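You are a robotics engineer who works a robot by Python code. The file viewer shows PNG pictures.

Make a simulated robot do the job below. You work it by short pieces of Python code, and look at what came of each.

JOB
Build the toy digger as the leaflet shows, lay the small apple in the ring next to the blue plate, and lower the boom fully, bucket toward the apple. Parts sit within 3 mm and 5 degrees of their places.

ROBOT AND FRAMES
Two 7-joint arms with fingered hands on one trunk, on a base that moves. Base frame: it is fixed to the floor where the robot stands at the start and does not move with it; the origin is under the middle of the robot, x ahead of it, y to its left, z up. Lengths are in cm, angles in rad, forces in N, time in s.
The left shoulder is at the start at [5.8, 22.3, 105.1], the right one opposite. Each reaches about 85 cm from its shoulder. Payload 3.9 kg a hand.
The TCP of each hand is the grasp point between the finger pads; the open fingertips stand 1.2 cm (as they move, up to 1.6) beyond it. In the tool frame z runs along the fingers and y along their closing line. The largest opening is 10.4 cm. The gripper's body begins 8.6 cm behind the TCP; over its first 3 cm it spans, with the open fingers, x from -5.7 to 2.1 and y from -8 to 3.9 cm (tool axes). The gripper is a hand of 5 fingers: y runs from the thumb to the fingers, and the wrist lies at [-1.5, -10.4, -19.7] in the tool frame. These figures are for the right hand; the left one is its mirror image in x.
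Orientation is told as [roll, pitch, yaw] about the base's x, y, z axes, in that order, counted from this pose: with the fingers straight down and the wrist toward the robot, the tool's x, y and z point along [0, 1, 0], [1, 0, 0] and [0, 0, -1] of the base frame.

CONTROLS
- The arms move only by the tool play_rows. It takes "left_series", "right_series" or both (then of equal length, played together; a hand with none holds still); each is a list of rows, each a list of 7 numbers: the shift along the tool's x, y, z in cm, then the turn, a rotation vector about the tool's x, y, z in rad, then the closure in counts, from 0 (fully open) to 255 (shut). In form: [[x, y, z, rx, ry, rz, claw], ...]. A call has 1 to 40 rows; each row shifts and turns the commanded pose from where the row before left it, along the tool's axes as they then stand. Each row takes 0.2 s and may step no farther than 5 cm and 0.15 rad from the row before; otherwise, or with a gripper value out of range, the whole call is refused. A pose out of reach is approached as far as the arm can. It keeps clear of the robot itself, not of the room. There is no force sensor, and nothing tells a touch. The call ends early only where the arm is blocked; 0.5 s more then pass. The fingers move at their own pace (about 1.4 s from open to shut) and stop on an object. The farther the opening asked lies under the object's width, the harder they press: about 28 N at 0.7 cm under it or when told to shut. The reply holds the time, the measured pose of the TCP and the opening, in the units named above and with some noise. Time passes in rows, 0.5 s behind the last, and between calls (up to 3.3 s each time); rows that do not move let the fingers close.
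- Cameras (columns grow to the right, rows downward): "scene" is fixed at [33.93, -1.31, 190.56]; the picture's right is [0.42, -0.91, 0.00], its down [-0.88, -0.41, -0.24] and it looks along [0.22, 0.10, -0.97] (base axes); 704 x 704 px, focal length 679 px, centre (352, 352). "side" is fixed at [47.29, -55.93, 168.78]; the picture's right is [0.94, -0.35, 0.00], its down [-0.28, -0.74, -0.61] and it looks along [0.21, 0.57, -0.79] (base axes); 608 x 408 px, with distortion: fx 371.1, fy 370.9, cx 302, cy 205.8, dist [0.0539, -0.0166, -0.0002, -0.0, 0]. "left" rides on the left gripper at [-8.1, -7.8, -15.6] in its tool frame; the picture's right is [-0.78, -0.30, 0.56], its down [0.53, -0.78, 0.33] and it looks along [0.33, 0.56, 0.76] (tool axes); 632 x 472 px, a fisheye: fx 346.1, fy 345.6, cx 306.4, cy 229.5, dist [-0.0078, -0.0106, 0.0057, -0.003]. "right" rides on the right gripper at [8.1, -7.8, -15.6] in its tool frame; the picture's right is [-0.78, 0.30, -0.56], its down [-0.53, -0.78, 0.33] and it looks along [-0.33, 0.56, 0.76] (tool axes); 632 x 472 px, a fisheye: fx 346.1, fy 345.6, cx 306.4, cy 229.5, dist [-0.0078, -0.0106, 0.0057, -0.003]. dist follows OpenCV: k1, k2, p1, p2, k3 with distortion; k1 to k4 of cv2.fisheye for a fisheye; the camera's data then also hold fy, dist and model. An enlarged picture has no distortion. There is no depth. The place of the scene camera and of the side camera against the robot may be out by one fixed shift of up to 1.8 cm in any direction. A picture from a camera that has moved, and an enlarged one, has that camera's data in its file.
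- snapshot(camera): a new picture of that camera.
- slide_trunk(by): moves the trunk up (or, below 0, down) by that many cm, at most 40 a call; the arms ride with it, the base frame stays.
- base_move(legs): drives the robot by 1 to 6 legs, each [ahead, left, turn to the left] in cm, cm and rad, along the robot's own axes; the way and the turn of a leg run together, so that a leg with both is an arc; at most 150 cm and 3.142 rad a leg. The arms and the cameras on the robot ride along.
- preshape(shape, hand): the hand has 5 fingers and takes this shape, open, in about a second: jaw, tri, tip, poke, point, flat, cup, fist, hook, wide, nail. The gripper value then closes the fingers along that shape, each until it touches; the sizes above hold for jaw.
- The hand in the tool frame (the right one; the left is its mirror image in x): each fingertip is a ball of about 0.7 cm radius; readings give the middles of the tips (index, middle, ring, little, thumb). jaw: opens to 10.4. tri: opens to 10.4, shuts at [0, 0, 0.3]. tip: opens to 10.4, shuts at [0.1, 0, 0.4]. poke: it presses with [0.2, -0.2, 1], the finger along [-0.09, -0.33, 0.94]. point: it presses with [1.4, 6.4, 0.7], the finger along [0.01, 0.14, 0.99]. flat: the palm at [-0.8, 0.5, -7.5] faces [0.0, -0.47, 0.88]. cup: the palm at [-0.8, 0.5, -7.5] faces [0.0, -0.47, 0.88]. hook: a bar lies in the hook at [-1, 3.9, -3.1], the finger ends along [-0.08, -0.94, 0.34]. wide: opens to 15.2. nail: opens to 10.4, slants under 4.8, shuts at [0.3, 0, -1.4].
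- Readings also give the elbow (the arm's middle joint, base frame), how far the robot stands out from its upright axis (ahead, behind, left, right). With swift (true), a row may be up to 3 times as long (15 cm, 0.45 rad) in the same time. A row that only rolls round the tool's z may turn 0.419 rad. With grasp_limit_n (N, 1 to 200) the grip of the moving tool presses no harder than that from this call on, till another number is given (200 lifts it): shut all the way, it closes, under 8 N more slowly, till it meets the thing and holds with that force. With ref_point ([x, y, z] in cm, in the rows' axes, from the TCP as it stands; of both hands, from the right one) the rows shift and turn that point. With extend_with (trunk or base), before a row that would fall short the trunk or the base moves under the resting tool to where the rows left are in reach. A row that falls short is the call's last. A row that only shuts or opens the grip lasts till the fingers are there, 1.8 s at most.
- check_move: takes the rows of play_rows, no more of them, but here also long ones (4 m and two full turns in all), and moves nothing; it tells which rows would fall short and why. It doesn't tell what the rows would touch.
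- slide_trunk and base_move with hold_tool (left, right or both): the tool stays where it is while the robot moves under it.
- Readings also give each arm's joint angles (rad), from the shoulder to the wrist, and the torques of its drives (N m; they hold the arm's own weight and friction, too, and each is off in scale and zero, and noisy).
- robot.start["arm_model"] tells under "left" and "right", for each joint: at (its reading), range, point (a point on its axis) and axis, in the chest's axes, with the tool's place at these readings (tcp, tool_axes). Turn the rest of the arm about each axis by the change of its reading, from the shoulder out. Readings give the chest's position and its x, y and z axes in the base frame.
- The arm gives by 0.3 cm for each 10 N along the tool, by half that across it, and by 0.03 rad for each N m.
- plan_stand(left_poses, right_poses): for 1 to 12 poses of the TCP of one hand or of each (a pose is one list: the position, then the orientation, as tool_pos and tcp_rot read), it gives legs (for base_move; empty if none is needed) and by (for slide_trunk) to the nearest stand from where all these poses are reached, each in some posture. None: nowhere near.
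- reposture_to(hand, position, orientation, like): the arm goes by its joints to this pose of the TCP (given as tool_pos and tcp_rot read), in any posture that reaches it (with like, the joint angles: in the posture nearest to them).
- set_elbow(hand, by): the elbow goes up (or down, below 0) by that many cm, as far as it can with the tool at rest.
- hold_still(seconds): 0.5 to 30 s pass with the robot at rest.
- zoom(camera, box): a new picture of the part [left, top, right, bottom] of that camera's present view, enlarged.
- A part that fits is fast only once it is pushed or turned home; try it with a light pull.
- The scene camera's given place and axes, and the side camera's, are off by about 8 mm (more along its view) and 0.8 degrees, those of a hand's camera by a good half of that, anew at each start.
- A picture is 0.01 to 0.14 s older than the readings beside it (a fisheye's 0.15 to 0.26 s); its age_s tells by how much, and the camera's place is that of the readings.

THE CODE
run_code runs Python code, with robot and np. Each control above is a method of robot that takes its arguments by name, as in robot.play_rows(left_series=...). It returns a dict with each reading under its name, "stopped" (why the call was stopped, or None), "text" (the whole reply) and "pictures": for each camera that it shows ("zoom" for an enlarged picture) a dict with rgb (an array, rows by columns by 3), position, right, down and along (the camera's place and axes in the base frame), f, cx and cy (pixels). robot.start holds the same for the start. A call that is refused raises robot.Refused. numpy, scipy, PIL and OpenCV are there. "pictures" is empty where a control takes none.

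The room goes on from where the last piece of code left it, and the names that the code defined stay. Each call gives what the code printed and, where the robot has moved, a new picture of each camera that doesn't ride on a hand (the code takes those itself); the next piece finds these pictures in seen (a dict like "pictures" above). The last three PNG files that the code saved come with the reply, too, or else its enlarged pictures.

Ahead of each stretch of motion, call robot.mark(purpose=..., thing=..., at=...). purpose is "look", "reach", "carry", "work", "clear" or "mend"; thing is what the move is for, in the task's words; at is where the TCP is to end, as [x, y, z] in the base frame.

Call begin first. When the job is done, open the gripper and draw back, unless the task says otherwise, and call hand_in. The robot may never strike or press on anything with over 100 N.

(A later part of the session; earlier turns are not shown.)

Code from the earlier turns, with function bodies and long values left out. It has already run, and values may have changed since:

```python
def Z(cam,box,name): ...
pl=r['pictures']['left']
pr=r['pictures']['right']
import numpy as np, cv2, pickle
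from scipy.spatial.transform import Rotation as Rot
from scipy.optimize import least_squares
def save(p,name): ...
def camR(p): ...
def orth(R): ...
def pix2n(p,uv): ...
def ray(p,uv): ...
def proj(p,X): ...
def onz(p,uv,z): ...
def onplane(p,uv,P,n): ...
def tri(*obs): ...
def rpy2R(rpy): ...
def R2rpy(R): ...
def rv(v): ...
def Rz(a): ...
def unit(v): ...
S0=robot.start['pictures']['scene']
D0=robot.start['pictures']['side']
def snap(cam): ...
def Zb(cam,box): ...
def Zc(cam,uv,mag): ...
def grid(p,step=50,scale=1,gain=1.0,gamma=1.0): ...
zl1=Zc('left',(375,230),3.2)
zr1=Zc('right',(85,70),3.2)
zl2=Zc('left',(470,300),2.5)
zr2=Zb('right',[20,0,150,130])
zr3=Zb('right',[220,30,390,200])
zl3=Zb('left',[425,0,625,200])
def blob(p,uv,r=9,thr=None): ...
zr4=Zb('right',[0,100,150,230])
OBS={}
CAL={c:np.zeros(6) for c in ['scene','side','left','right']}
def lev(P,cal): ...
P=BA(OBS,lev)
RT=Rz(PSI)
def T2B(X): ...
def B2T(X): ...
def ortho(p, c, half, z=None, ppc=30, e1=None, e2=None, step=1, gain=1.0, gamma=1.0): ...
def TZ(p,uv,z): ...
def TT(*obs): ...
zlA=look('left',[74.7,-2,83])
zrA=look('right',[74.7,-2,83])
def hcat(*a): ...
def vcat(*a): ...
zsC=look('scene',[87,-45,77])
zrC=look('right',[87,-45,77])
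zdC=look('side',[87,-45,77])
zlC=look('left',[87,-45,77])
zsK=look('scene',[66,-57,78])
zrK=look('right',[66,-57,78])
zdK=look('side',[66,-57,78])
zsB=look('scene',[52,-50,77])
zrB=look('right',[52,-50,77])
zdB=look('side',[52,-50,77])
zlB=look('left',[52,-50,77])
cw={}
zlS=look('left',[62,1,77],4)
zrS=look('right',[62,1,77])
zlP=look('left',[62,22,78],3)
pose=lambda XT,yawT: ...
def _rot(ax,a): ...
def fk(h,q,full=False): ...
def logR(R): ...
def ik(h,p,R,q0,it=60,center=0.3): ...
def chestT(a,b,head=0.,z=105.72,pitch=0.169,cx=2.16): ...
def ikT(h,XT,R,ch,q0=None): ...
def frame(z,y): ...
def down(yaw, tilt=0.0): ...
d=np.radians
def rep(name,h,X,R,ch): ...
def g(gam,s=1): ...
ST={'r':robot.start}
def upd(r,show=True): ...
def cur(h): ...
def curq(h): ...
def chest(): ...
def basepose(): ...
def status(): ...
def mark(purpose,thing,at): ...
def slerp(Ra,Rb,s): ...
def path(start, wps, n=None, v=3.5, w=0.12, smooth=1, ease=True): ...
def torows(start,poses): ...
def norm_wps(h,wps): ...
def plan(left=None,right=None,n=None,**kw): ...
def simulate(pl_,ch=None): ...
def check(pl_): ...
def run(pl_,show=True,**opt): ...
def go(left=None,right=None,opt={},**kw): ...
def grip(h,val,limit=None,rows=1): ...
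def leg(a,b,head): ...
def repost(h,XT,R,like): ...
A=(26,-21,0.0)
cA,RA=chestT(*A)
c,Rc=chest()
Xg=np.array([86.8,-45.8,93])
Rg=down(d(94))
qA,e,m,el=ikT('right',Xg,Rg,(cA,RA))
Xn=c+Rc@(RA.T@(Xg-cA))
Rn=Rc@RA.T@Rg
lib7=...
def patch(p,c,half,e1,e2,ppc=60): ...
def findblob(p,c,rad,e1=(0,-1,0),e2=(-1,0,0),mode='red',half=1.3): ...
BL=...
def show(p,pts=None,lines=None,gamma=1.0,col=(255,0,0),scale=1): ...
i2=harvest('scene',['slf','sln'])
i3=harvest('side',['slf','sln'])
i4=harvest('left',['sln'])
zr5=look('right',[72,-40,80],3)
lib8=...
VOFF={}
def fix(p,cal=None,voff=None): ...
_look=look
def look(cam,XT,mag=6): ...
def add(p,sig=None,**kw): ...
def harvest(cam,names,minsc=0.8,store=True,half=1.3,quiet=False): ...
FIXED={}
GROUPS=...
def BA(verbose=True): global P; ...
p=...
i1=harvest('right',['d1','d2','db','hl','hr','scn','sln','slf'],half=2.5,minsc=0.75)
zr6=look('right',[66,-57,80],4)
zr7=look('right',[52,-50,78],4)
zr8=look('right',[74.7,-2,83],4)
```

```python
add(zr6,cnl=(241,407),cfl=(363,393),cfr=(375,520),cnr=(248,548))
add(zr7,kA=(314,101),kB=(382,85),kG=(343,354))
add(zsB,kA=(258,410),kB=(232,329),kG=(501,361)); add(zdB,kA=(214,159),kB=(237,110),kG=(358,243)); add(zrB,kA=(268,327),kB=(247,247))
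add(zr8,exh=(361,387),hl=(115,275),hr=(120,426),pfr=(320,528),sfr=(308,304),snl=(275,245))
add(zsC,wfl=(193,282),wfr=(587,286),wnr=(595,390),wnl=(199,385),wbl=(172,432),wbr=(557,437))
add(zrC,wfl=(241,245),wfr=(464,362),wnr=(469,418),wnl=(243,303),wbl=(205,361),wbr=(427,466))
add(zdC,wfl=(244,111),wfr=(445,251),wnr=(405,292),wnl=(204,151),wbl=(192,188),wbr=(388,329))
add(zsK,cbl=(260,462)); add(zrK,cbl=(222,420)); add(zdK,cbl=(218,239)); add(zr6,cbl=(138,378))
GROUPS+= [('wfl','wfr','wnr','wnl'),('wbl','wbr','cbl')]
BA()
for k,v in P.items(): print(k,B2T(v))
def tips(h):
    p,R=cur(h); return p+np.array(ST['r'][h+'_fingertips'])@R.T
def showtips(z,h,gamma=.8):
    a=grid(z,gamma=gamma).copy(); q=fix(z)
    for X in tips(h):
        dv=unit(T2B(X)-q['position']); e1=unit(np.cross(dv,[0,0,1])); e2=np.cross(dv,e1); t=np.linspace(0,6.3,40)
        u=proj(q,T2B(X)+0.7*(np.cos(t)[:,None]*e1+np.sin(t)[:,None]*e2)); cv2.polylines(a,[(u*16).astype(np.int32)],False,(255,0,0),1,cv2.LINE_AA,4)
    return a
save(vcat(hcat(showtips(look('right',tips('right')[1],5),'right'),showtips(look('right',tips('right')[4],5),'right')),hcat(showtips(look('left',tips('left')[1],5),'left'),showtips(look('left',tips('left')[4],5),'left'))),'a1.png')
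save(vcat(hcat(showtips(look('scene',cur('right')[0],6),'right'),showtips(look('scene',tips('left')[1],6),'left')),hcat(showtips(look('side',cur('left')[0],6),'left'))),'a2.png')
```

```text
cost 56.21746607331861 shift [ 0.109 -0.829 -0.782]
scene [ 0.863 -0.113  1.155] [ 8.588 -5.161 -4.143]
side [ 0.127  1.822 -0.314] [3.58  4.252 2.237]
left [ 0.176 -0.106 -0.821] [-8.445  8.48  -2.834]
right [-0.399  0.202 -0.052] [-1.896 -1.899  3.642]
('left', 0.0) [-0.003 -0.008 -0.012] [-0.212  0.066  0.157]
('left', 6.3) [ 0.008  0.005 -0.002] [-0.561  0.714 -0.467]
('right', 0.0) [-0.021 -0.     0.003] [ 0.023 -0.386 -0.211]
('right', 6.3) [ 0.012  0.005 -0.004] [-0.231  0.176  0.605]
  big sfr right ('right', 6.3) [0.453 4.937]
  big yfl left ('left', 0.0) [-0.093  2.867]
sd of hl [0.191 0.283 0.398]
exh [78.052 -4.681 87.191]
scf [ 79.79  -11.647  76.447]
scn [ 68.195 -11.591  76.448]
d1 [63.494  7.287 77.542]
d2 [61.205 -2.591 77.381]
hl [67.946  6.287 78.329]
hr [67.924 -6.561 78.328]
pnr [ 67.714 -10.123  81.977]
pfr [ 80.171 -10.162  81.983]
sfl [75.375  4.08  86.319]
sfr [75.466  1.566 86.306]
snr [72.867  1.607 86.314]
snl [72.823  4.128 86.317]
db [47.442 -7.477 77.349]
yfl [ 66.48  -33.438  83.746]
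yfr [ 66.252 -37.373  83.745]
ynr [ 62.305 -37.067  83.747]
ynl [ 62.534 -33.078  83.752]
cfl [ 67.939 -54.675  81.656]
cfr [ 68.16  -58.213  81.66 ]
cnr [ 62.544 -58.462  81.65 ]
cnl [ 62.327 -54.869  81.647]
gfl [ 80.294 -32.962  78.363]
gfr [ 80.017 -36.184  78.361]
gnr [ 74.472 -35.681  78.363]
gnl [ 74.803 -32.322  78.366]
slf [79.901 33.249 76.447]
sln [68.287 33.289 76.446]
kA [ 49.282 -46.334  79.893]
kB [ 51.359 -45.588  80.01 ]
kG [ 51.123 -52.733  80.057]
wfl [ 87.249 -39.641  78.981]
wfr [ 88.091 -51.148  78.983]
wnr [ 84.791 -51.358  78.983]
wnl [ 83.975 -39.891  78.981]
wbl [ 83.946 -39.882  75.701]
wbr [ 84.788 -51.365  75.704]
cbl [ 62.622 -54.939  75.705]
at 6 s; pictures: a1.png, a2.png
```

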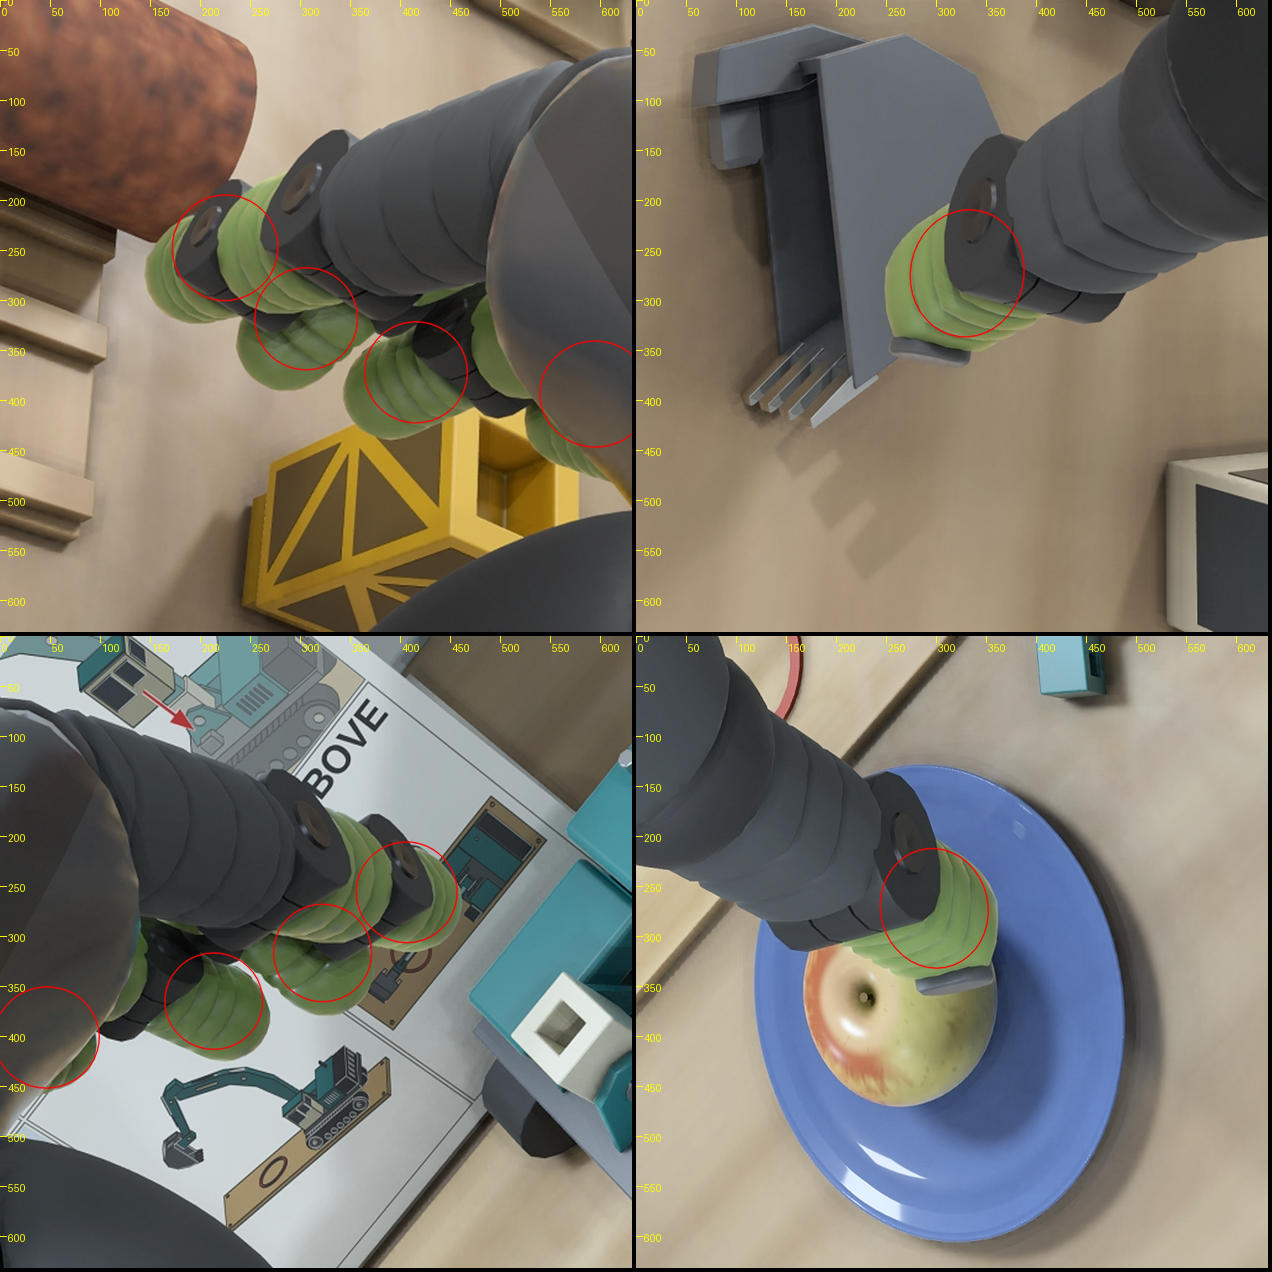

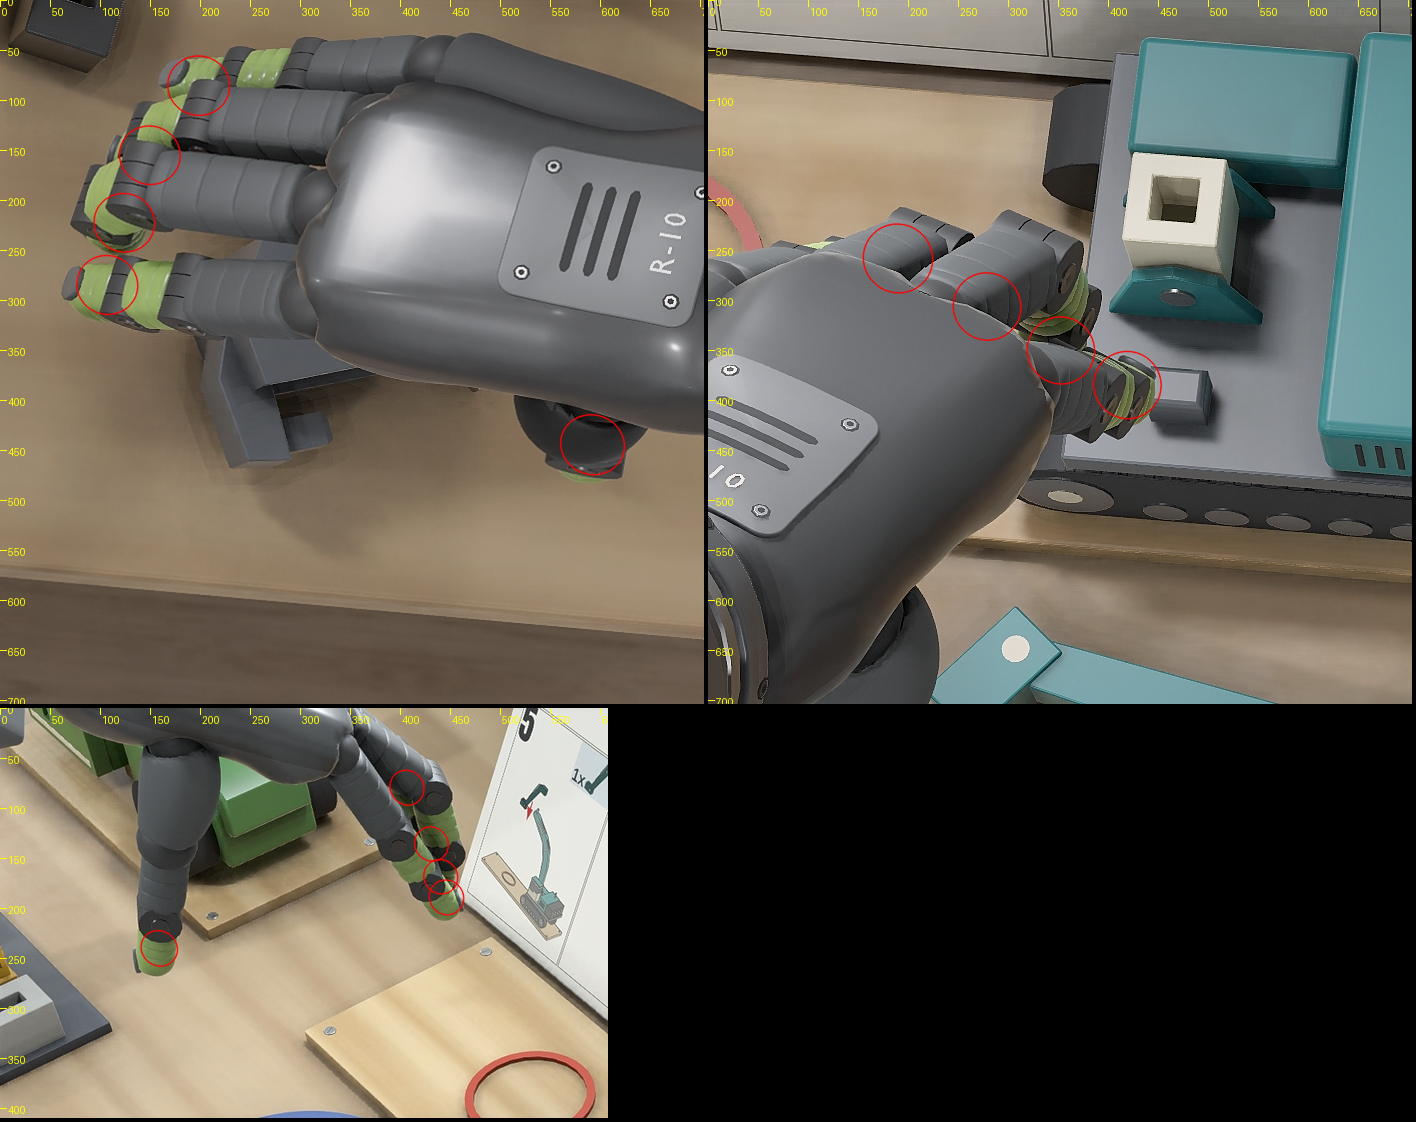

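```python
src=open('lib8.py').read()
i=src.index('def BA(')
new=r'''
ATT={}
HP={}
def addatt(p,hand,sig=None,**kw):
    z2={a:b for a,b in p.items() if a!='rgb'}; pos,R=cur(hand); M=np.diag([-1,1,1.]) if hand=='left' else np.eye(3)
    own=p['cam']==hand
    z2['sig']=sig or (3.0 if own else 2.5); z2['att']=(T2B(pos),RT@R@M,hand)
    if own: z2['view']=None
    for k,uv in kw.items():
        OBS.setdefault(k,[]).append((z2,tuple(uv))); ATT[k]=True
def BA(verbose=True):
    global P
    names=[k for k in OBS if len(OBS[k])>1 or k in FIXED]; cams=['scene','side','left','right']
    views=sorted({p['view'] for k in names for p,_ in OBS[k] if p.get('view') and p['cam'] in('left','right')})
    X0=np.array([HP.get(k,np.zeros(3)) if k in ATT else FIXED[k][0] if k in FIXED else tri(*[(fix(p),uv) for p,uv in OBS[k]])[0] for k in names])
    Rs=orth(camR(S0)); Rd=orth(camR(D0)); nv=len(views); o=27+6*nv
    rows=[(i,p,uv) for i,k in enumerate(names) for p,uv in OBS[k]]
    idx=np.array([r[0] for r in rows]); ci=np.array([cams.index(r[1]['cam']) for r in rows])
    vi=np.array([views.index(r[1]['view']) if r[1].get('view') in views else nv for r in rows])
    Pp=np.array([r[1]['position'] for r in rows]); Rr=np.array([orth(camR(r[1])) for r in rows])
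    Ap=np.array([r[1]['att'][0] if 'att' in r[1] else np.zeros(3) for r in rows]); Ar=np.array([r[1]['att'][1] if 'att' in r[1] else np.eye(3) for r in rows])
    N=np.array([pix2n(r[1],r[2])[0] for r in rows])
    Wt=np.array([r[1]['f']/r[1].get('sig',1.0)/(1 if r[1].get('model') else n[2]) for r,n in zip(rows,N)]); Wt=np.minimum(Wt,2000)
    E1=np.cross(N,[0,1,0]); E1/=np.linalg.norm(E1,axis=1)[:,None]; E2=np.cross(N,E1)
    def res(x):
        cal=x[:24].reshape(4,6); sh=x[24:27]; V=np.vstack([x[27:o].reshape(-1,6),np.zeros(6)]); X=x[o:].reshape(-1,3)
        Xw=np.einsum('nij,nj->ni',Ar,X[idx])+Ap
        c=cal[ci]+V[vi]; y=np.einsum('nij,ni->nj',Rr,Xw-Pp)-c[:,:3]; y=Rot.from_rotvec(-c[:,3:]).apply(y); y/=np.linalg.norm(y,axis=1)[:,None]
        r=[(np.c_[(y*E1).sum(1),(y*E2).sum(1)]*Wt[:,None]).ravel()]
        r+=[(cal[0,:3]-Rs.T@sh)/[.5,.5,.9],(cal[1,:3]-Rd.T@sh)/[.5,.5,.9],sh/0.8,cal[0,3:]/0.009,cal[1,3:]/0.009]
        for j in (2,3): r+=[cal[j,:3]/0.3,cal[j,3:]/0.006]
        r+=[(V[:-1,:3]/0.05).ravel(),(V[:-1,3:]/0.002).ravel()]
        D=dict(zip(names,X))
        for g_ in GROUPS:
            z=np.array([D[k][2] for k in g_ if k in D]); r+=[(z-z.mean())/0.02]
        for k,(Xf,s) in FIXED.items():
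            if k in D: r+=[(D[k]-Xf)/s]
        for k in D:
            if k in ATT: r+=[D[k]/100]
        return np.concatenate(r)
    x0=np.r_[np.concatenate([CAL[c] for c in cams]),0,0,0,np.concatenate([VOFF.get(v,np.zeros(6)) for v in views]),X0.ravel()]
    s=least_squares(res,x0,loss='soft_l1',f_scale=2.0,x_scale='jac',max_nfev=60)
    for i,c in enumerate(cams): CAL[c]=s.x[6*i:6*i+6].copy()
    for i,v in enumerate(views): VOFF[v]=s.x[27+6*i:33+6*i].copy()
    for k,X in zip(names,s.x[o:].reshape(-1,3)): (HP if k in ATT else P)[k]=X
    if verbose:
        print('cost',s.cost,'shift',s.x[24:27])
        for c in cams: print(c,CAL[c][:3],CAL[c][3:]*1000)
        for v in views[-4:]: print(v,VOFF[v][:3],VOFF[v][3:]*1000)
        e=res(s.x)[:2*len(rows)].reshape(-1,2)
        for r_,ee in zip(rows,e):
            if np.linalg.norm(ee)>2.5: print('  big',names[r_[0]],r_[1]['cam'],r_[1].get('view'),ee)
        C=np.linalg.inv(s.jac.T@s.jac); j=o+3*names.index('hl'); print('hl',B2T(P['hl']),'sd',np.sqrt(np.diag(C)[j:j+3]))
'''
open('lib9.py','w').write(new); exec(new)
h1=look('right',tips('right')[1],5); h2=look('right',tips('right')[4],5); h3=look('left',tips('left')[1],5); h4=look('left',tips('left')[4],5)
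h5=look('scene',cur('right')[0],6); h6=look('scene',tips('left')[1],6); h7=look('side',cur('left')[0],6)
addatt(h1,'right',dip=(205,228),pip=(302,188)); addatt(h2,'right',thc=(344,210))
addatt(h3,'left',dip=(400,226),pip=(313,190)); addatt(h4,'left',thc=(267,206))
addatt(h7,'left',pip=(398,138),dip=(428,180),thc=(160,217),sig=1.5); addatt(h6,'left',dip=(432,405),pip=(405,410))
addatt(h5,'right',sIf=(521,271.5),sLf=(553.5,166),sIr=(670.5,301))
addatt(h6,'left',sIf=(142,423.5),sLf=(22.5,369.5),sIr=(52.5,510))
for k in ('sIf','sLf','sIr'): HP[k]=np.array([0,0,-10.])
OBS['sfr']=OBS['sfr'][:-1]
p,R=cur('left'); h8=look('side',p+R@[1.5,-1,-11],6); p,R=cur('right'); h9=look('side',p+R@[-1.5,-1,-11],6)
save(hcat(grid(h8),grid(h9)),'a1.png')
BA(); print(HP)
```

```text
cost 54.324901069248526 shift [ 0.354 -0.619 -0.985]
scene [ 0.851 -0.307  1.751] [ 6.587 -4.098 -6.132]
side [0.312 1.479 0.244] [1.439 1.724 2.272]
left [ 0.409 -0.15  -0.783] [-7.639  7.54  -4.554]
right [-0.269 -0.02  -0.033] [-1.574 -2.416  1.919]
('left', 0.0) [-0.02  -0.012 -0.023] [-0.035 -0.477 -0.214]
('left', 6.3) [ 0.003  0.005 -0.002] [-0.56   0.273 -0.229]
('right', 0.0) [-0.033 -0.     0.03 ] [-0.741 -0.354 -0.421]
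('right', 6.3) [ 0.056  0.031 -0.003] [-0.497  0.601  0.697]
  big yfl left ('left', 0.0) [-0.046  2.992]
hl [67.717  6.019 78.717] sd [0.118 0.149 0.299]
{'sIf': array([ -0.308,   0.029, -10.622]), 'sLf': array([ -2.736,   0.013, -10.597]), 'sIr': array([ -0.322,  -2.461, -12.454]), 'dip': array([ 1.49 ,  5.147, -0.996]), 'pip': array([ 1.747,  4.222, -3.434]), 'thc': array([ 1.113, -5.375, -1.78 ])}
at 6 s; pictures: a1.png
```

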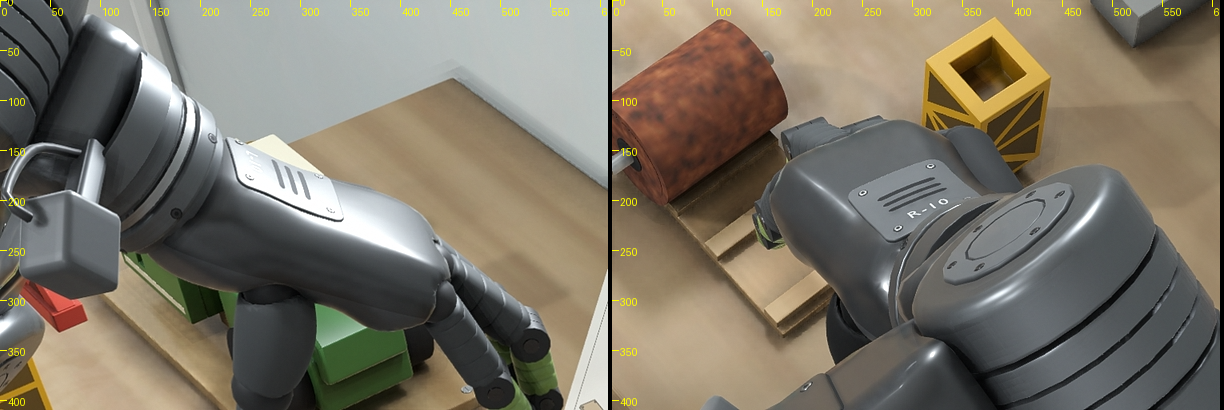

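```python
addatt(h9,'right',sIf=(251,192),sLf=(319,166),sIr=(287,228),sig=1.5)
addatt(h8,'left',sIf=(332,210),sIr=(250,176),sLf=(316,174),sig=1.5)
BA(); print(HP)
W_=np.mean([B2T(P[k]) for k in ('wfl','wfr','wnr','wnl')],0); print('cw top',W_,'table',B2T(P['wbl']),B2T(P['scn']))
mark('reach','counterweight',[W_[0],W_[1],78])
r=upd(robot.preshape(shape='wide',hand='right'),False); print(r['right_opening'],r['right_fingertips'])
L=leg(25,-20.5,0.0); print(L)
r=upd(robot.base_move(legs=[L])); print(r['stands out'],r['trunk travel left (down, up)'])
```

```text
cost 59.380391578368 shift [ 0.471 -0.74  -0.992]
scene [ 0.959 -0.517  1.524] [ 5.286 -4.922 -4.123]
side [0.495 1.785 0.199] [3.607 1.229 3.935]
left [ 0.399 -0.131 -0.762] [-6.356  7.02  -3.307]
right [-0.255 -0.026 -0.031] [-1.958 -2.321  3.076]
('left', 0.0) [-0.026 -0.014 -0.023] [ 0.082 -0.489 -0.082]
('left', 6.3) [ 0.001  0.004 -0.002] [-0.465  0.09  -0.117]
('right', 0.0) [-0.035  0.003  0.032] [-1.575 -0.461 -0.574]
('right', 6.3) [ 0.025  0.104 -0.019] [-1.22   0.132  1.435]
  big pnr scene None [ 0.609 -2.461]
  big yfl left ('left', 0.0) [-0.032  3.032]
hl [67.879  6.057 78.571] sd [0.111 0.138 0.293]
{'sIf': array([ -0.211,   0.097, -11.106]), 'sLf': array([ -2.605,   0.041, -11.176]), 'sIr': array([ -0.22 ,  -2.395, -12.963]), 'dip': array([ 1.391,  5.32 , -0.825]), 'pip': array([ 1.645,  4.396, -3.275]), 'thc': array([ 0.989, -5.315, -1.584])}
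cw top [ 85.822 -45.442  79.209] table [ 83.737 -39.845  75.969] [ 68.136 -11.715  76.689]
14.96 [[0.52, 8.22, -1.32], [-1.05, 8.21, -1.19], [-2.84, 8.12, -1.5], [-4.51, 7.34, -3.33], [0.05, -8.46, -1.43]]
[28.433292743794805, -15.910846088798298, 0.3595]
t 9.8 base [ 25.125 -20.615   0.009] chest [ 27.354 -20.562 105.65 ]
  left [ 75.955   0.865 110.05 ] y [ 1.     0.002 -0.003] z [-0.003 -0.    -1.   ] open 10.36 q [ 1.81  0.7  -0.79  1.8   1.2  -2.01  0.85]
  right [ 86.069 -45.132  92.9  ] y [-0.072  0.997  0.002] z [-0.006  0.002 -1.   ] open 15.18 q [ 1.69  0.59 -1.1   0.86  1.89 -1.73 -1.28]
[68.1, 42.3, 50.2, 46.6] [-17.5, 21.6]
at 10 s; pictures: scene, side
```

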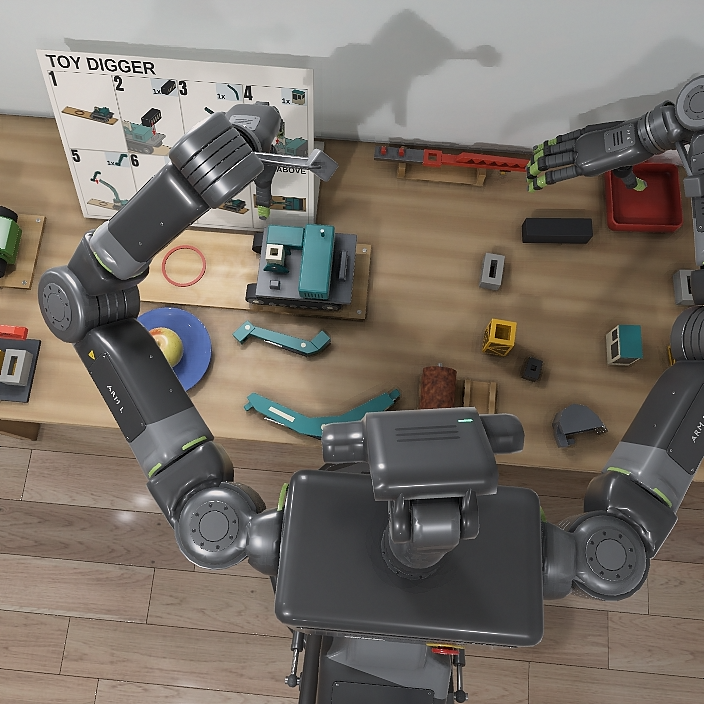

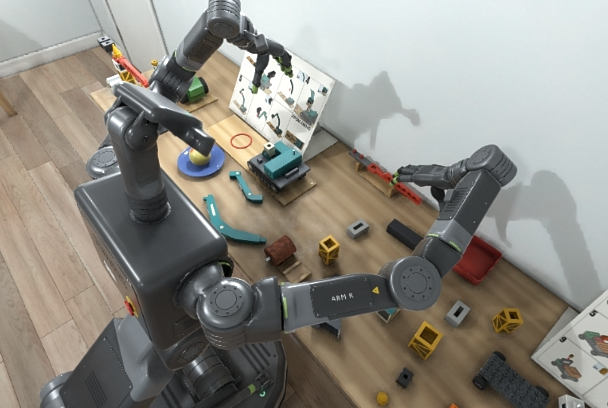

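```python
i1=harvest('left',['d1','d2','db','scn','scf','sln','slf'],half=1.8)
i2=harvest('right',['d1','d2','db','scn','scf'],half=1.8)
pts_=[B2T(v) for v in P.values()]
y1=look('right',W_,3.5); y2=look('right',[76,-34.5,78],4); y3=look('left',[74.7,-2,83],4)
save(hcat(show(y1,pts_,gamma=.55),show(y2,pts_,gamma=.7)),'a1.png')
p,R=cur('right'); y4=look('scene',p+R@HP['sIf'],6); y5=look('side',p+R@HP['sIf'],6)
p,R=cur('left'); y6=look('scene',p+R@(HP['sIf']*[-1,1,1]),6)
def hpts(h,keys=('sIf','sLf','sIr')):
    p,R=cur(h); return [p+R@(HP[k]*([-1,1,1] if h=='left' else 1)) for k in keys]
save(vcat(hcat(show(y4,hpts('right')),show(y6,hpts('left'))),hcat(show(y5,hpts('right')),show(y3,pts_))),'a2.png')
p=snap('right'); p['cam']='right'; p2=snap('left'); p2['cam']='left'; save(hcat(show(p,pts_),show(p2,pts_)),'a3.png')
```

```text
left d1 score 1.00 off [ 0.225 -0.275  0.   ]
left d2 score 1.00 off [ 0.208 -0.225  0.   ]
left db score 0.99 off [ 0.208 -0.208  0.   ]
left scn score 0.96 off [ 0.175 -0.208  0.   ]
left scf score 0.98 off [ 0.158 -0.175  0.   ]
left sln score 0.97 off [ 0.258 -0.358  0.   ]
left slf score 0.95 off [ 0.225 -0.408  0.   ]
right d1 score 0.99 off [ 0.275 -0.175  0.   ]
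right d2 score 0.99 off [ 0.292 -0.192  0.   ]
right scn score 0.90 off [ 0.308 -0.208  0.   ]
right scf score 0.95 off [ 0.325 -0.242  0.   ]
at 10 s; pictures: a1.png, a2.png, a3.png
```

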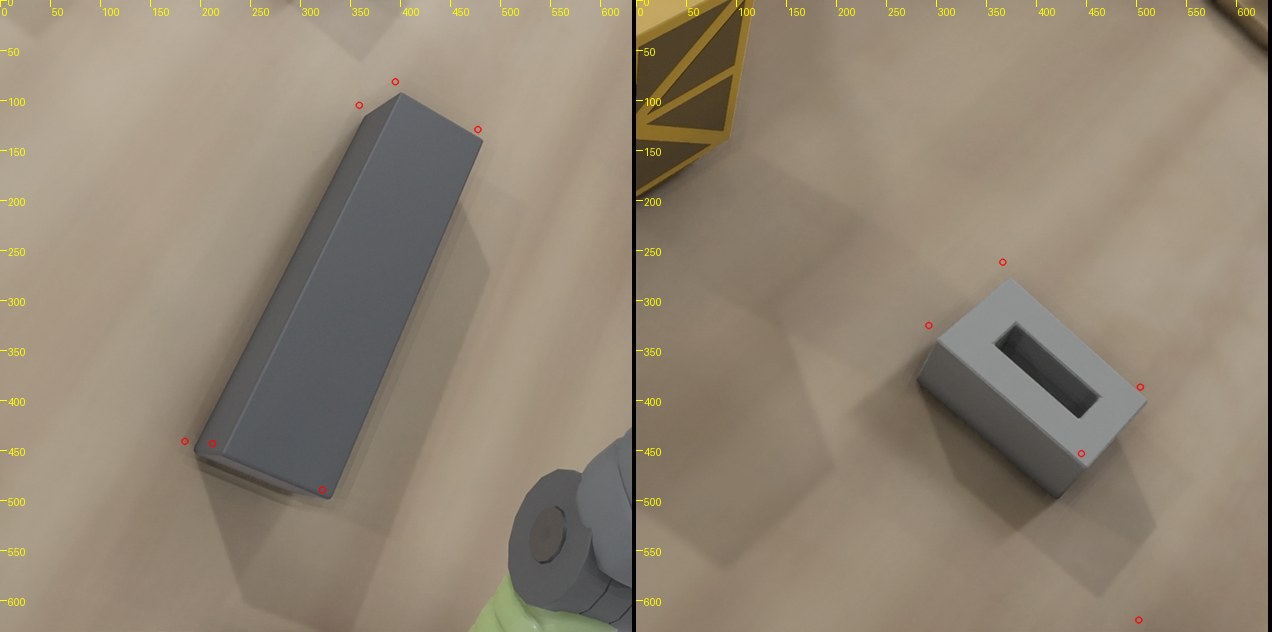

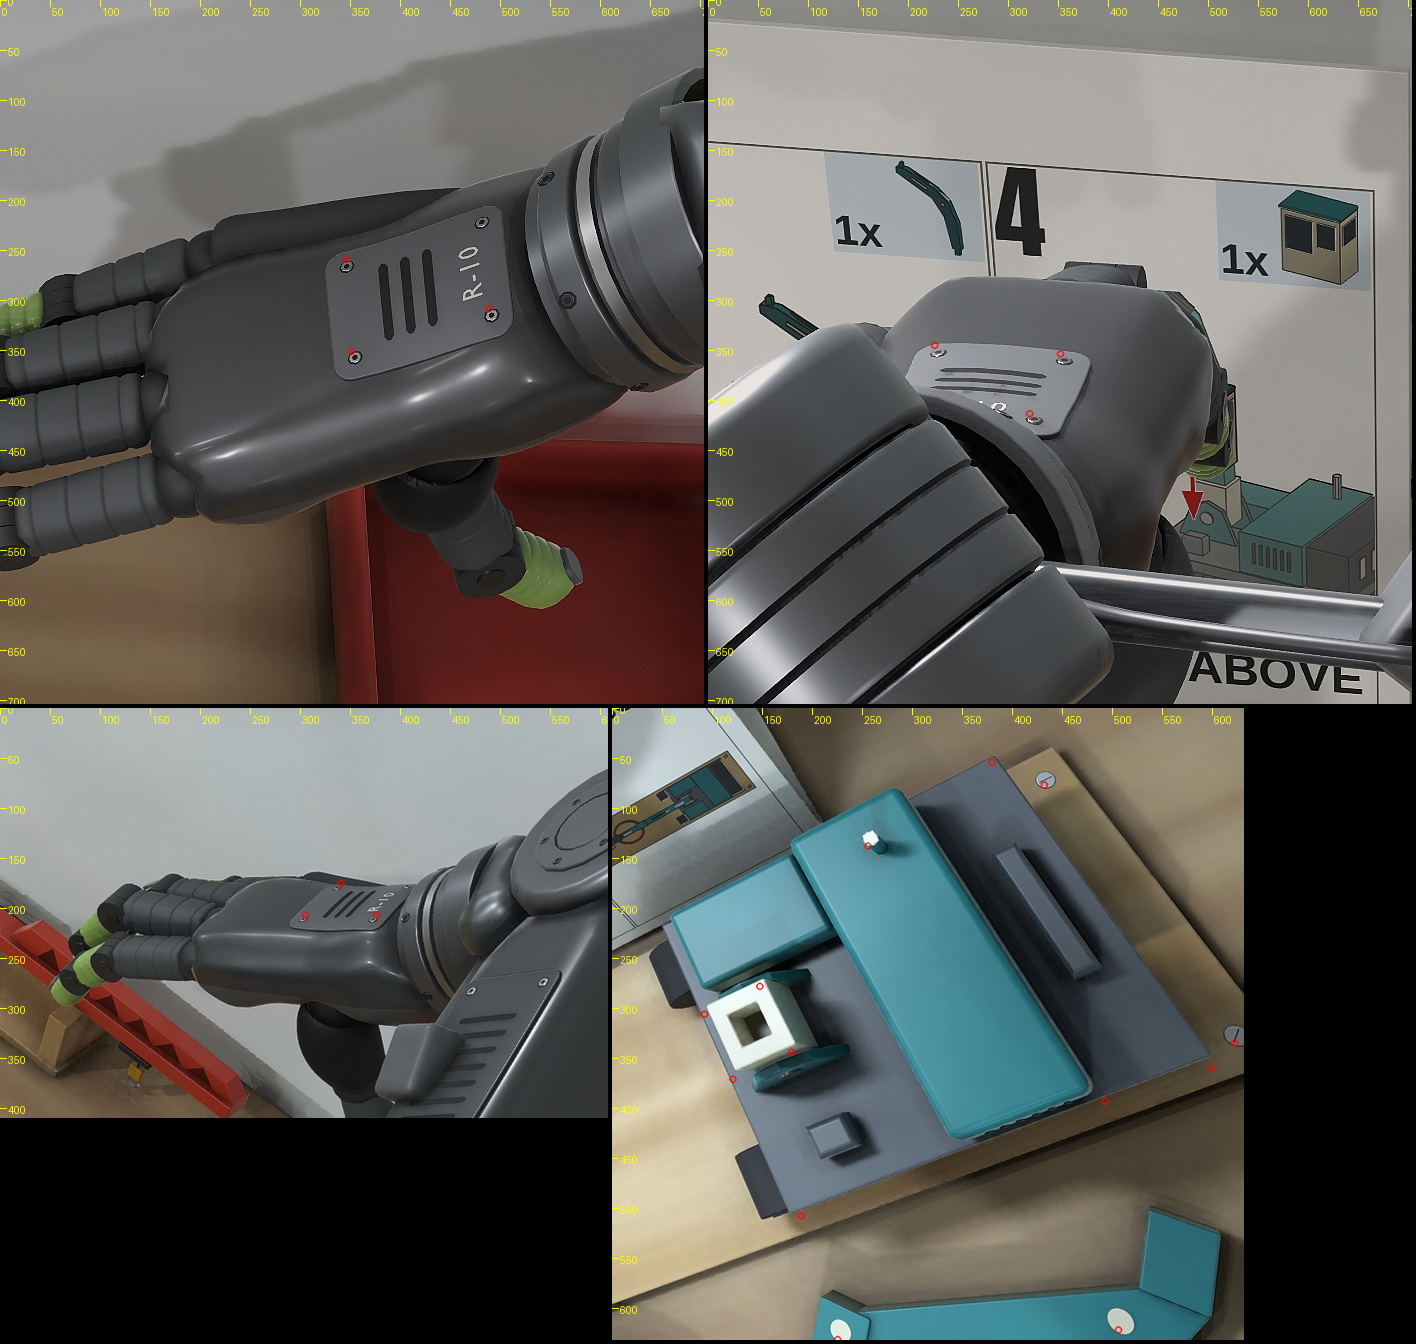

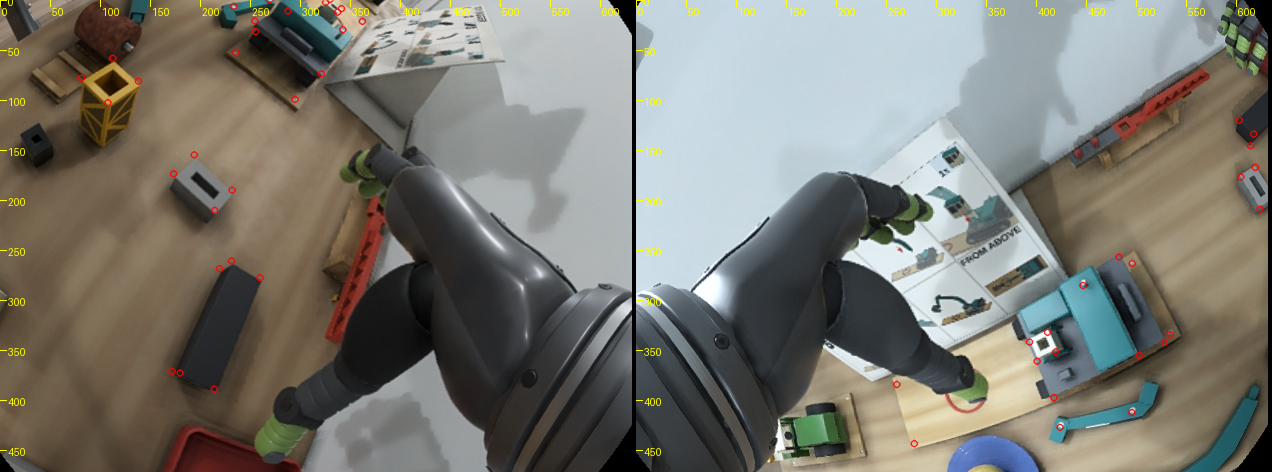

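```python
add(y1,wnl=(401,93),wfl=(484,140),wfr=(332,499),wnr=(223,453),wbl=(365,117),wbr=(194,451))
add(y2,gnl=(375,278),gnr=(302,341),gfl=(511,402),gfr=(451,468))
add(y3,exh=(258,130),pfr=(383,48),pnr=(597,348),sfl=(95,295),sfr=(152,268),snr=(183,333),snl=(123,362))
addatt(y4,'right',sIf=(355,357),sLf=(346.5,266.5),sIr=(491.5,315))
addatt(y6,'left',sIf=(356.5,360),sLf=(230,352.5),sIr=(326,419.5))
addatt(y5,'right',sIf=(304,210),sLf=(339,179),sIr=(373.5,210),sig=1.5)
BA(); print(HP)
for k in ('wfl','wfr','wnr','wnl','wbl','scn','scf','sln','slf','pnr','pfr','sfl','snr','db'): print(k,B2T(P[k]))
```

```text
cost 85.28882240909365 shift [ 0.316 -0.866 -0.778]
scene [ 1.01  -0.233  1.202] [ 8.322 -5.734 -6.355]
side [ 0.422  1.692 -0.2  ] [2.314 2.928 1.296]
left [ 0.377 -0.06  -0.759] [-7.316  5.861 -4.505]
right [-0.216  0.049 -0.007] [-2.01  -3.412  2.292]
('left', 9.8) [-0.118  0.059 -0.025] [-1.312 -2.691  0.046]
('right', 0.0) [-0.049 -0.017  0.09 ] [-0.586 -0.437 -1.53 ]
('right', 6.3) [ 0.018  0.223 -0.022] [-0.744 -0.708  1.572]
('right', 9.8) [-0.035 -0.055 -0.019] [ 0.139 -0.951  0.403]
  big pnr left ('left', 0.0) [2.759 1.852]
  big yfl left ('left', 0.0) [-0.006  3.011]
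hl [68.025  6.236 78.264] sd [0.06  0.084 0.265]
{'sIf': array([ -0.255,  -0.009, -11.145]), 'sLf': array([ -2.676,  -0.054, -11.165]), 'sIr': array([ -0.259,  -2.501, -12.996]), 'dip': array([ 1.314,  5.277, -0.797]), 'pip': array([ 1.576,  4.342, -3.262]), 'thc': array([ 0.91 , -5.365, -1.546])}
wfl [ 87.48  -39.677  78.836]
wfr [ 88.331 -51.154  78.841]
wnr [ 85.028 -51.368  78.843]
wnl [ 84.195 -39.944  78.835]
wbl [ 84.17  -39.948  75.56 ]
scn [ 68.303 -11.63   76.361]
scf [ 79.917 -11.654  76.341]
sln [68.329 33.262 76.345]
slf [79.952 33.219 76.345]
pnr [ 67.922 -10.145  81.871]
pfr [ 80.284 -10.195  81.884]
sfl [75.5    4.035 86.238]
snr [72.976  1.538 86.236]
db [47.538 -7.575 77.35 ]
at 10 s; pictures: none, as the robot has not moved
```

```python
s=open('lib9.py').read()
s=s.replace("nv=len(views); o=27+6*nv","nv=len(views); ns=len(STANDS); o1=27+6*nv; o=o1+3*ns+6*2")
s=s.replace("z2['att']=(T2B(pos),RT@R@M,hand)","z2['att']=(T2B(pos),RT@R@M,hand); z2['t']=ST['r']['time']")
s=s.replace("    def res(x):\n","""    tt=np.array([r[1]['t'] if 't' in r[1] else r[1]['view'][1] if r[1].get('view') else 0 for r in rows])
    si=np.searchsorted([s_[0] for s_ in STANDS],tt+1e-6)-1; sc_=np.array([s_[1] for s_ in STANDS])[si]
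    isatt=np.array(['att' in r[1] for r in rows]); ishand=ci>=2; sg=np.where(isatt&~ishand,1,np.where(~isatt&ishand,-1,0))
    hi=np.array([(r[1]['att'][2] if 'att' in r[1] else r[1]['cam'])=='right' for r in rows]).astype(int)
    hc=np.where(isatt[:,None],Ap,Pp)
    def res(x):
""")
s=s.replace("x[27:o].reshape(-1,6),np.zeros(6)]); X=x[o:].reshape(-1,3)","x[27:o1].reshape(-1,6),np.zeros(6)]); X=x[o:].reshape(-1,3); SS=x[o1:o1+3*ns].reshape(-1,3); HB=x[o1+3*ns:o].reshape(2,6)")
s=s.replace("X[idx])+Ap\n","X[idx])+Ap\n        dd=Xw-sc_; e_=SS[si]; Xw=Xw+sg[:,None]*(np.c_[e_[:,0]-e_[:,2]*dd[:,1],e_[:,1]+e_[:,2]*dd[:,0],0*dd[:,2]]+HB[hi,:3]+np.cross(HB[hi,3:],Xw-hc))\n")
s=s.replace("        D=dict(zip(names,X))\n","        D=dict(zip(names,X)); r+=[(SS/SSIG).ravel(),SS[0]/[1e-3,1e-3,1e-5],(HB/HSIG).ravel()]\n")
s=s.replace("for v in views]),X0.ravel()]","for v in views]),np.zeros(3*ns+12),X0.ravel()]")
s=s.replace("print('cost',s.cost,'shift',s.x[24:27])","print('cost',s.cost,'shift',s.x[24:27],'stands',s.x[o1:o1+3*ns].reshape(-1,3)*[1,1,1000],'hb',s.x[o1+3*ns:o].reshape(2,6)*[1,1,1,1000,1000,1000])")
s=s.replace("ATT={}\nHP={}\n","")
open('lib10.py','w').write(s); exec(s)
for k in ATT:
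    for p,uv in OBS[k]:
        if 't' not in p: p['t']=9.8 if (np.linalg.norm(p['att'][0]-T2B(cur(p['att'][2])[0]))<0.5) else 6.3
STANDS=[(0,np.zeros(3)),(9.0,T2B([25.1,-20.6,0]))]
SSIG=np.array([.3,.3,.005]); HSIG=np.array([1e-3]*3+[1e-5]*3)
BA()
SSIG=np.array([1e-3,1e-3,1e-5]); HSIG=np.array([.2]*3+[.003]*3)
BA()
```

```text
cost 83.33520297854102 shift [ 0.333 -0.805 -0.882] stands [[ 0.     0.     0.   ]
 [-0.121 -0.051 -0.904]] hb [[-0. -0.  0.  0.  0.  0.]
 [ 0.  0. -0. -0.  0. -0.]]
scene [ 1.034 -0.315  1.428] [ 7.342 -5.652 -3.856]
side [0.324 1.677 0.007] [2.124 3.27  3.774]
left [ 0.398 -0.123 -0.732] [-6.733  6.399 -2.922]
right [-0.246 -0.047  0.004] [-3.029 -3.065  3.749]
('left', 9.8) [-0.11   0.059 -0.022] [-1.432 -2.811 -0.015]
('right', 0.0) [-0.048  0.001  0.067] [-1.614 -0.553 -1.451]
('right', 6.3) [ 0.018  0.183 -0.027] [-0.614 -0.596  2.248]
('right', 9.8) [-0.024 -0.073 -0.005] [ 0.628 -0.39   0.313]
  big pnr left ('left', 0.0) [2.707 1.794]
  big yfl left ('left', 0.0) [-0.021  3.003]
hl [67.98   6.118 78.395] sd [0.082 0.119 0.279]
cost 76.80109194941963 shift [ 0.436 -1.052 -0.731] stands [[ 0. -0. -0.]
 [-0.  0.  0.]] hb [[-0.054  0.028  0.165  2.796  1.855  2.407]
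 [ 0.029  0.03  -0.118  0.309  1.98  -1.197]]
scene [ 1.303 -0.3    1.095] [ 7.888 -9.652 -5.626]
side [ 0.595  1.758 -0.264] [3.517 0.555 2.999]
left [ 0.372 -0.052 -0.663] [-5.409  6.638 -3.216]
right [-0.206  0.036 -0.034] [-0.673 -3.929  2.009]
('left', 9.8) [-0.082  0.047 -0.013] [-0.52  -2.167  0.264]
('right', 0.0) [-0.033 -0.006  0.017] [-0.087 -1.315 -0.845]
('right', 6.3) [ 0.029  0.17  -0.028] [-0.661  0.013  1.56 ]
('right', 9.8) [-0.014 -0.061  0.01 ] [-0.201  0.423 -0.211]
  big pnr left ('left', 0.0) [2.591 1.775]
  big yfl left ('left', 0.0) [0.062 2.925]
hl [68.065  6.43  78.225] sd [0.157 0.176 0.302]
at 10 s; pictures: none, as the robot has not moved
```

```python
s=open('lib10.py').read().replace("V[:-1,:3]/0.05","V[:-1,:3]/0.1").replace("V[:-1,3:]/0.002","V[:-1,3:]/0.003")
open('lib10.py','w').write(s); exec(s)
SSIG=np.array([.05,.05,.001]); HSIG=np.array([.05]*3+[.001]*3)
BA()
C4=np.array([B2T(P[k]) for k in ('wfl','wfr','wnr','wnl')]); W_=C4.mean(0); dv=C4[0]+C4[3]-C4[1]-C4[2]; yawW=np.arctan2(dv[1],dv[0])
print(W_,np.degrees(yawW),np.linalg.norm(dv)/2,np.linalg.norm(C4[0]+C4[1]-C4[2]-C4[3])/2)
Rg=down(yawW); Xg=W_+0.1*Rg[:,0]+[0,0,-1.15]
mark('reach','counterweight',Xg)
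pl_=plan(right=[(Xg+[0,0,3.0],Rg,20)],v=3); simulate(pl_); run(pl_)
print(ST['r']['right_fingertips'])
y1=look('right',W_,2.6); save(showtips(y1,'right',gamma=.55),'a1.png')
save(hcat(showtips(look('scene',W_+[0,0,2],6),'right',gamma=.6),showtips(look('side',W_+[0,0,2],6),'right',gamma=.6)),'a2.png')
```

```text
cost 70.61037628589946 shift [ 0.409 -0.842 -0.804] stands [[ 0.     0.     0.   ]
 [-0.007 -0.017 -0.328]] hb [[-0.015 -0.008  0.042  0.259  0.115  0.3  ]
 [ 0.014  0.011 -0.039 -0.18   0.328 -0.051]]
scene [ 1.027 -0.349  1.28 ] [ 7.541 -6.184 -6.096]
side [ 0.514  1.667 -0.131] [2.34  1.955 1.947]
left [ 0.362 -0.093 -0.684] [-7.095  6.272 -4.336]
right [-0.194  0.014  0.001] [-1.603 -3.42   2.388]
('left', 9.8) [-0.19   0.137 -0.056] [-0.705 -2.244 -0.981]
('right', 0.0) [-0.101 -0.013  0.092] [-0.692 -0.672 -1.04 ]
('right', 6.3) [ 0.066  0.276 -0.008] [ 0.151 -1.545  2.375]
('right', 9.8) [-0.043 -0.122 -0.028] [-0.824  0.25  -0.44 ]
  big pnr left ('left', 0.0) [2.542 1.664]
  big yfl left ('left', 0.0) [0.013 2.909]
hl [68.045  6.26  78.266] sd [0.095 0.122 0.274]
[ 86.248 -45.48   78.824] 94.18692991901673 11.482950947117287 3.3047024062809203
sim right 7 rows err 0.00 margin 0.33 [ 1.53  0.63 -1.26  0.87  1.96 -1.51 -1.44] elbow [ 58. -60. 100.]
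t 11.6 base [ 25.121 -20.625   0.009] chest [ 27.255 -20.514 105.61 ]
  left [ 75.852   0.989 110.13 ] y [ 1.     0.002 -0.002] z [-0.002 -0.    -1.   ] open 10.36 q [ 1.81  0.7  -0.79  1.8   1.2  -2.01  0.85]
  right [ 86.142 -45.394  80.77 ] y [-0.072  0.997  0.002] z [-0.004  0.002 -1.   ] open 14.09 q [ 1.48  0.61 -1.13  0.88  1.86 -1.56 -1.41]
  miss right [-0.007  0.094  0.096] [ 0.002  0.004 -0.001]
[[0.64, 7.6, -0.87], [-1.12, 7.67, -0.75], [-2.72, 7.78, -1.22], [-4.38, 7.32, -3.27], [0.01, -7.5, -0.77]]
at 12 s; pictures: scene, side, a1.png, a2.png
```

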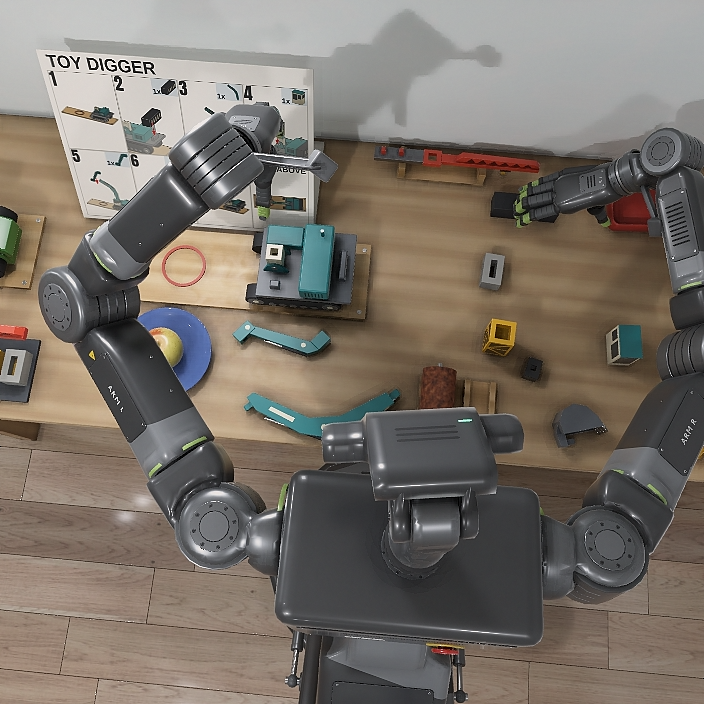

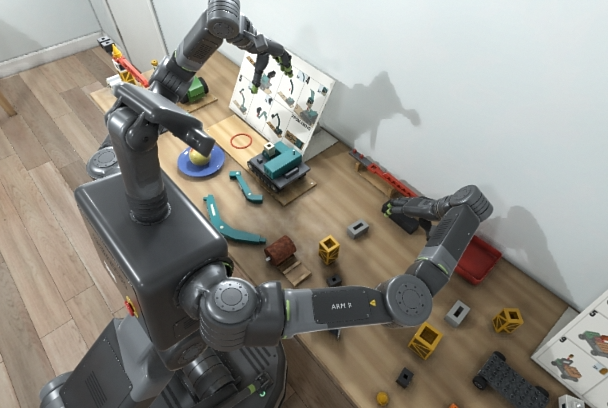

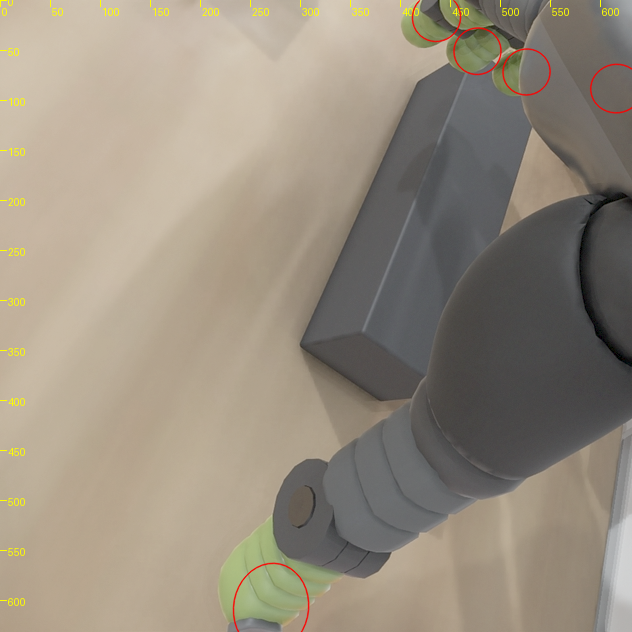

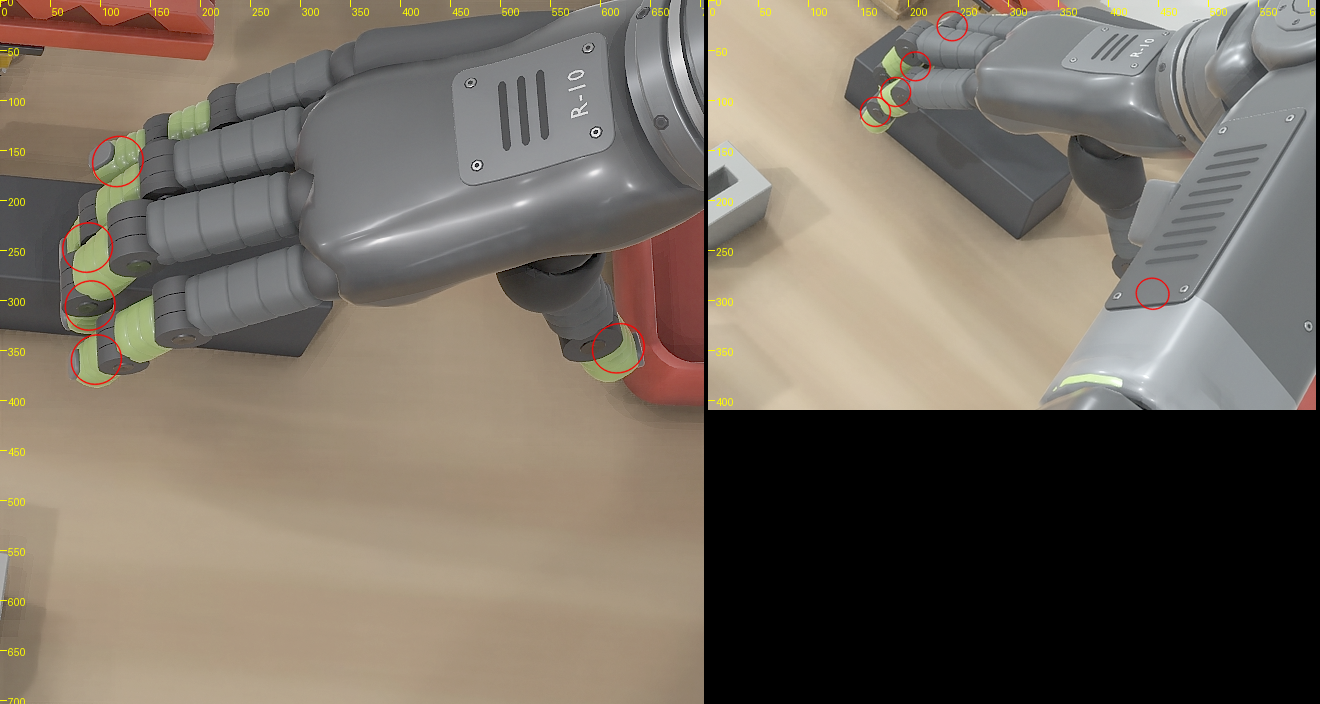

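```python
c0=np.array([88,-38,78])
u1=look('scene',c0,6); u2=look('side',c0,6); u3=look('right',c0,3)
save(vcat(hcat(show(u1,gamma=.55),show(u3,gamma=.5)),show(u2,gamma=.55)),'a1.png')
a=seen['scene']['rgb'].astype(int); b=S0['rgb'].astype(int)
save(np.clip(np.abs(a-b)*3,0,255),'a2.png')
```

```text
at 12 s; pictures: a1.png, a2.png
```

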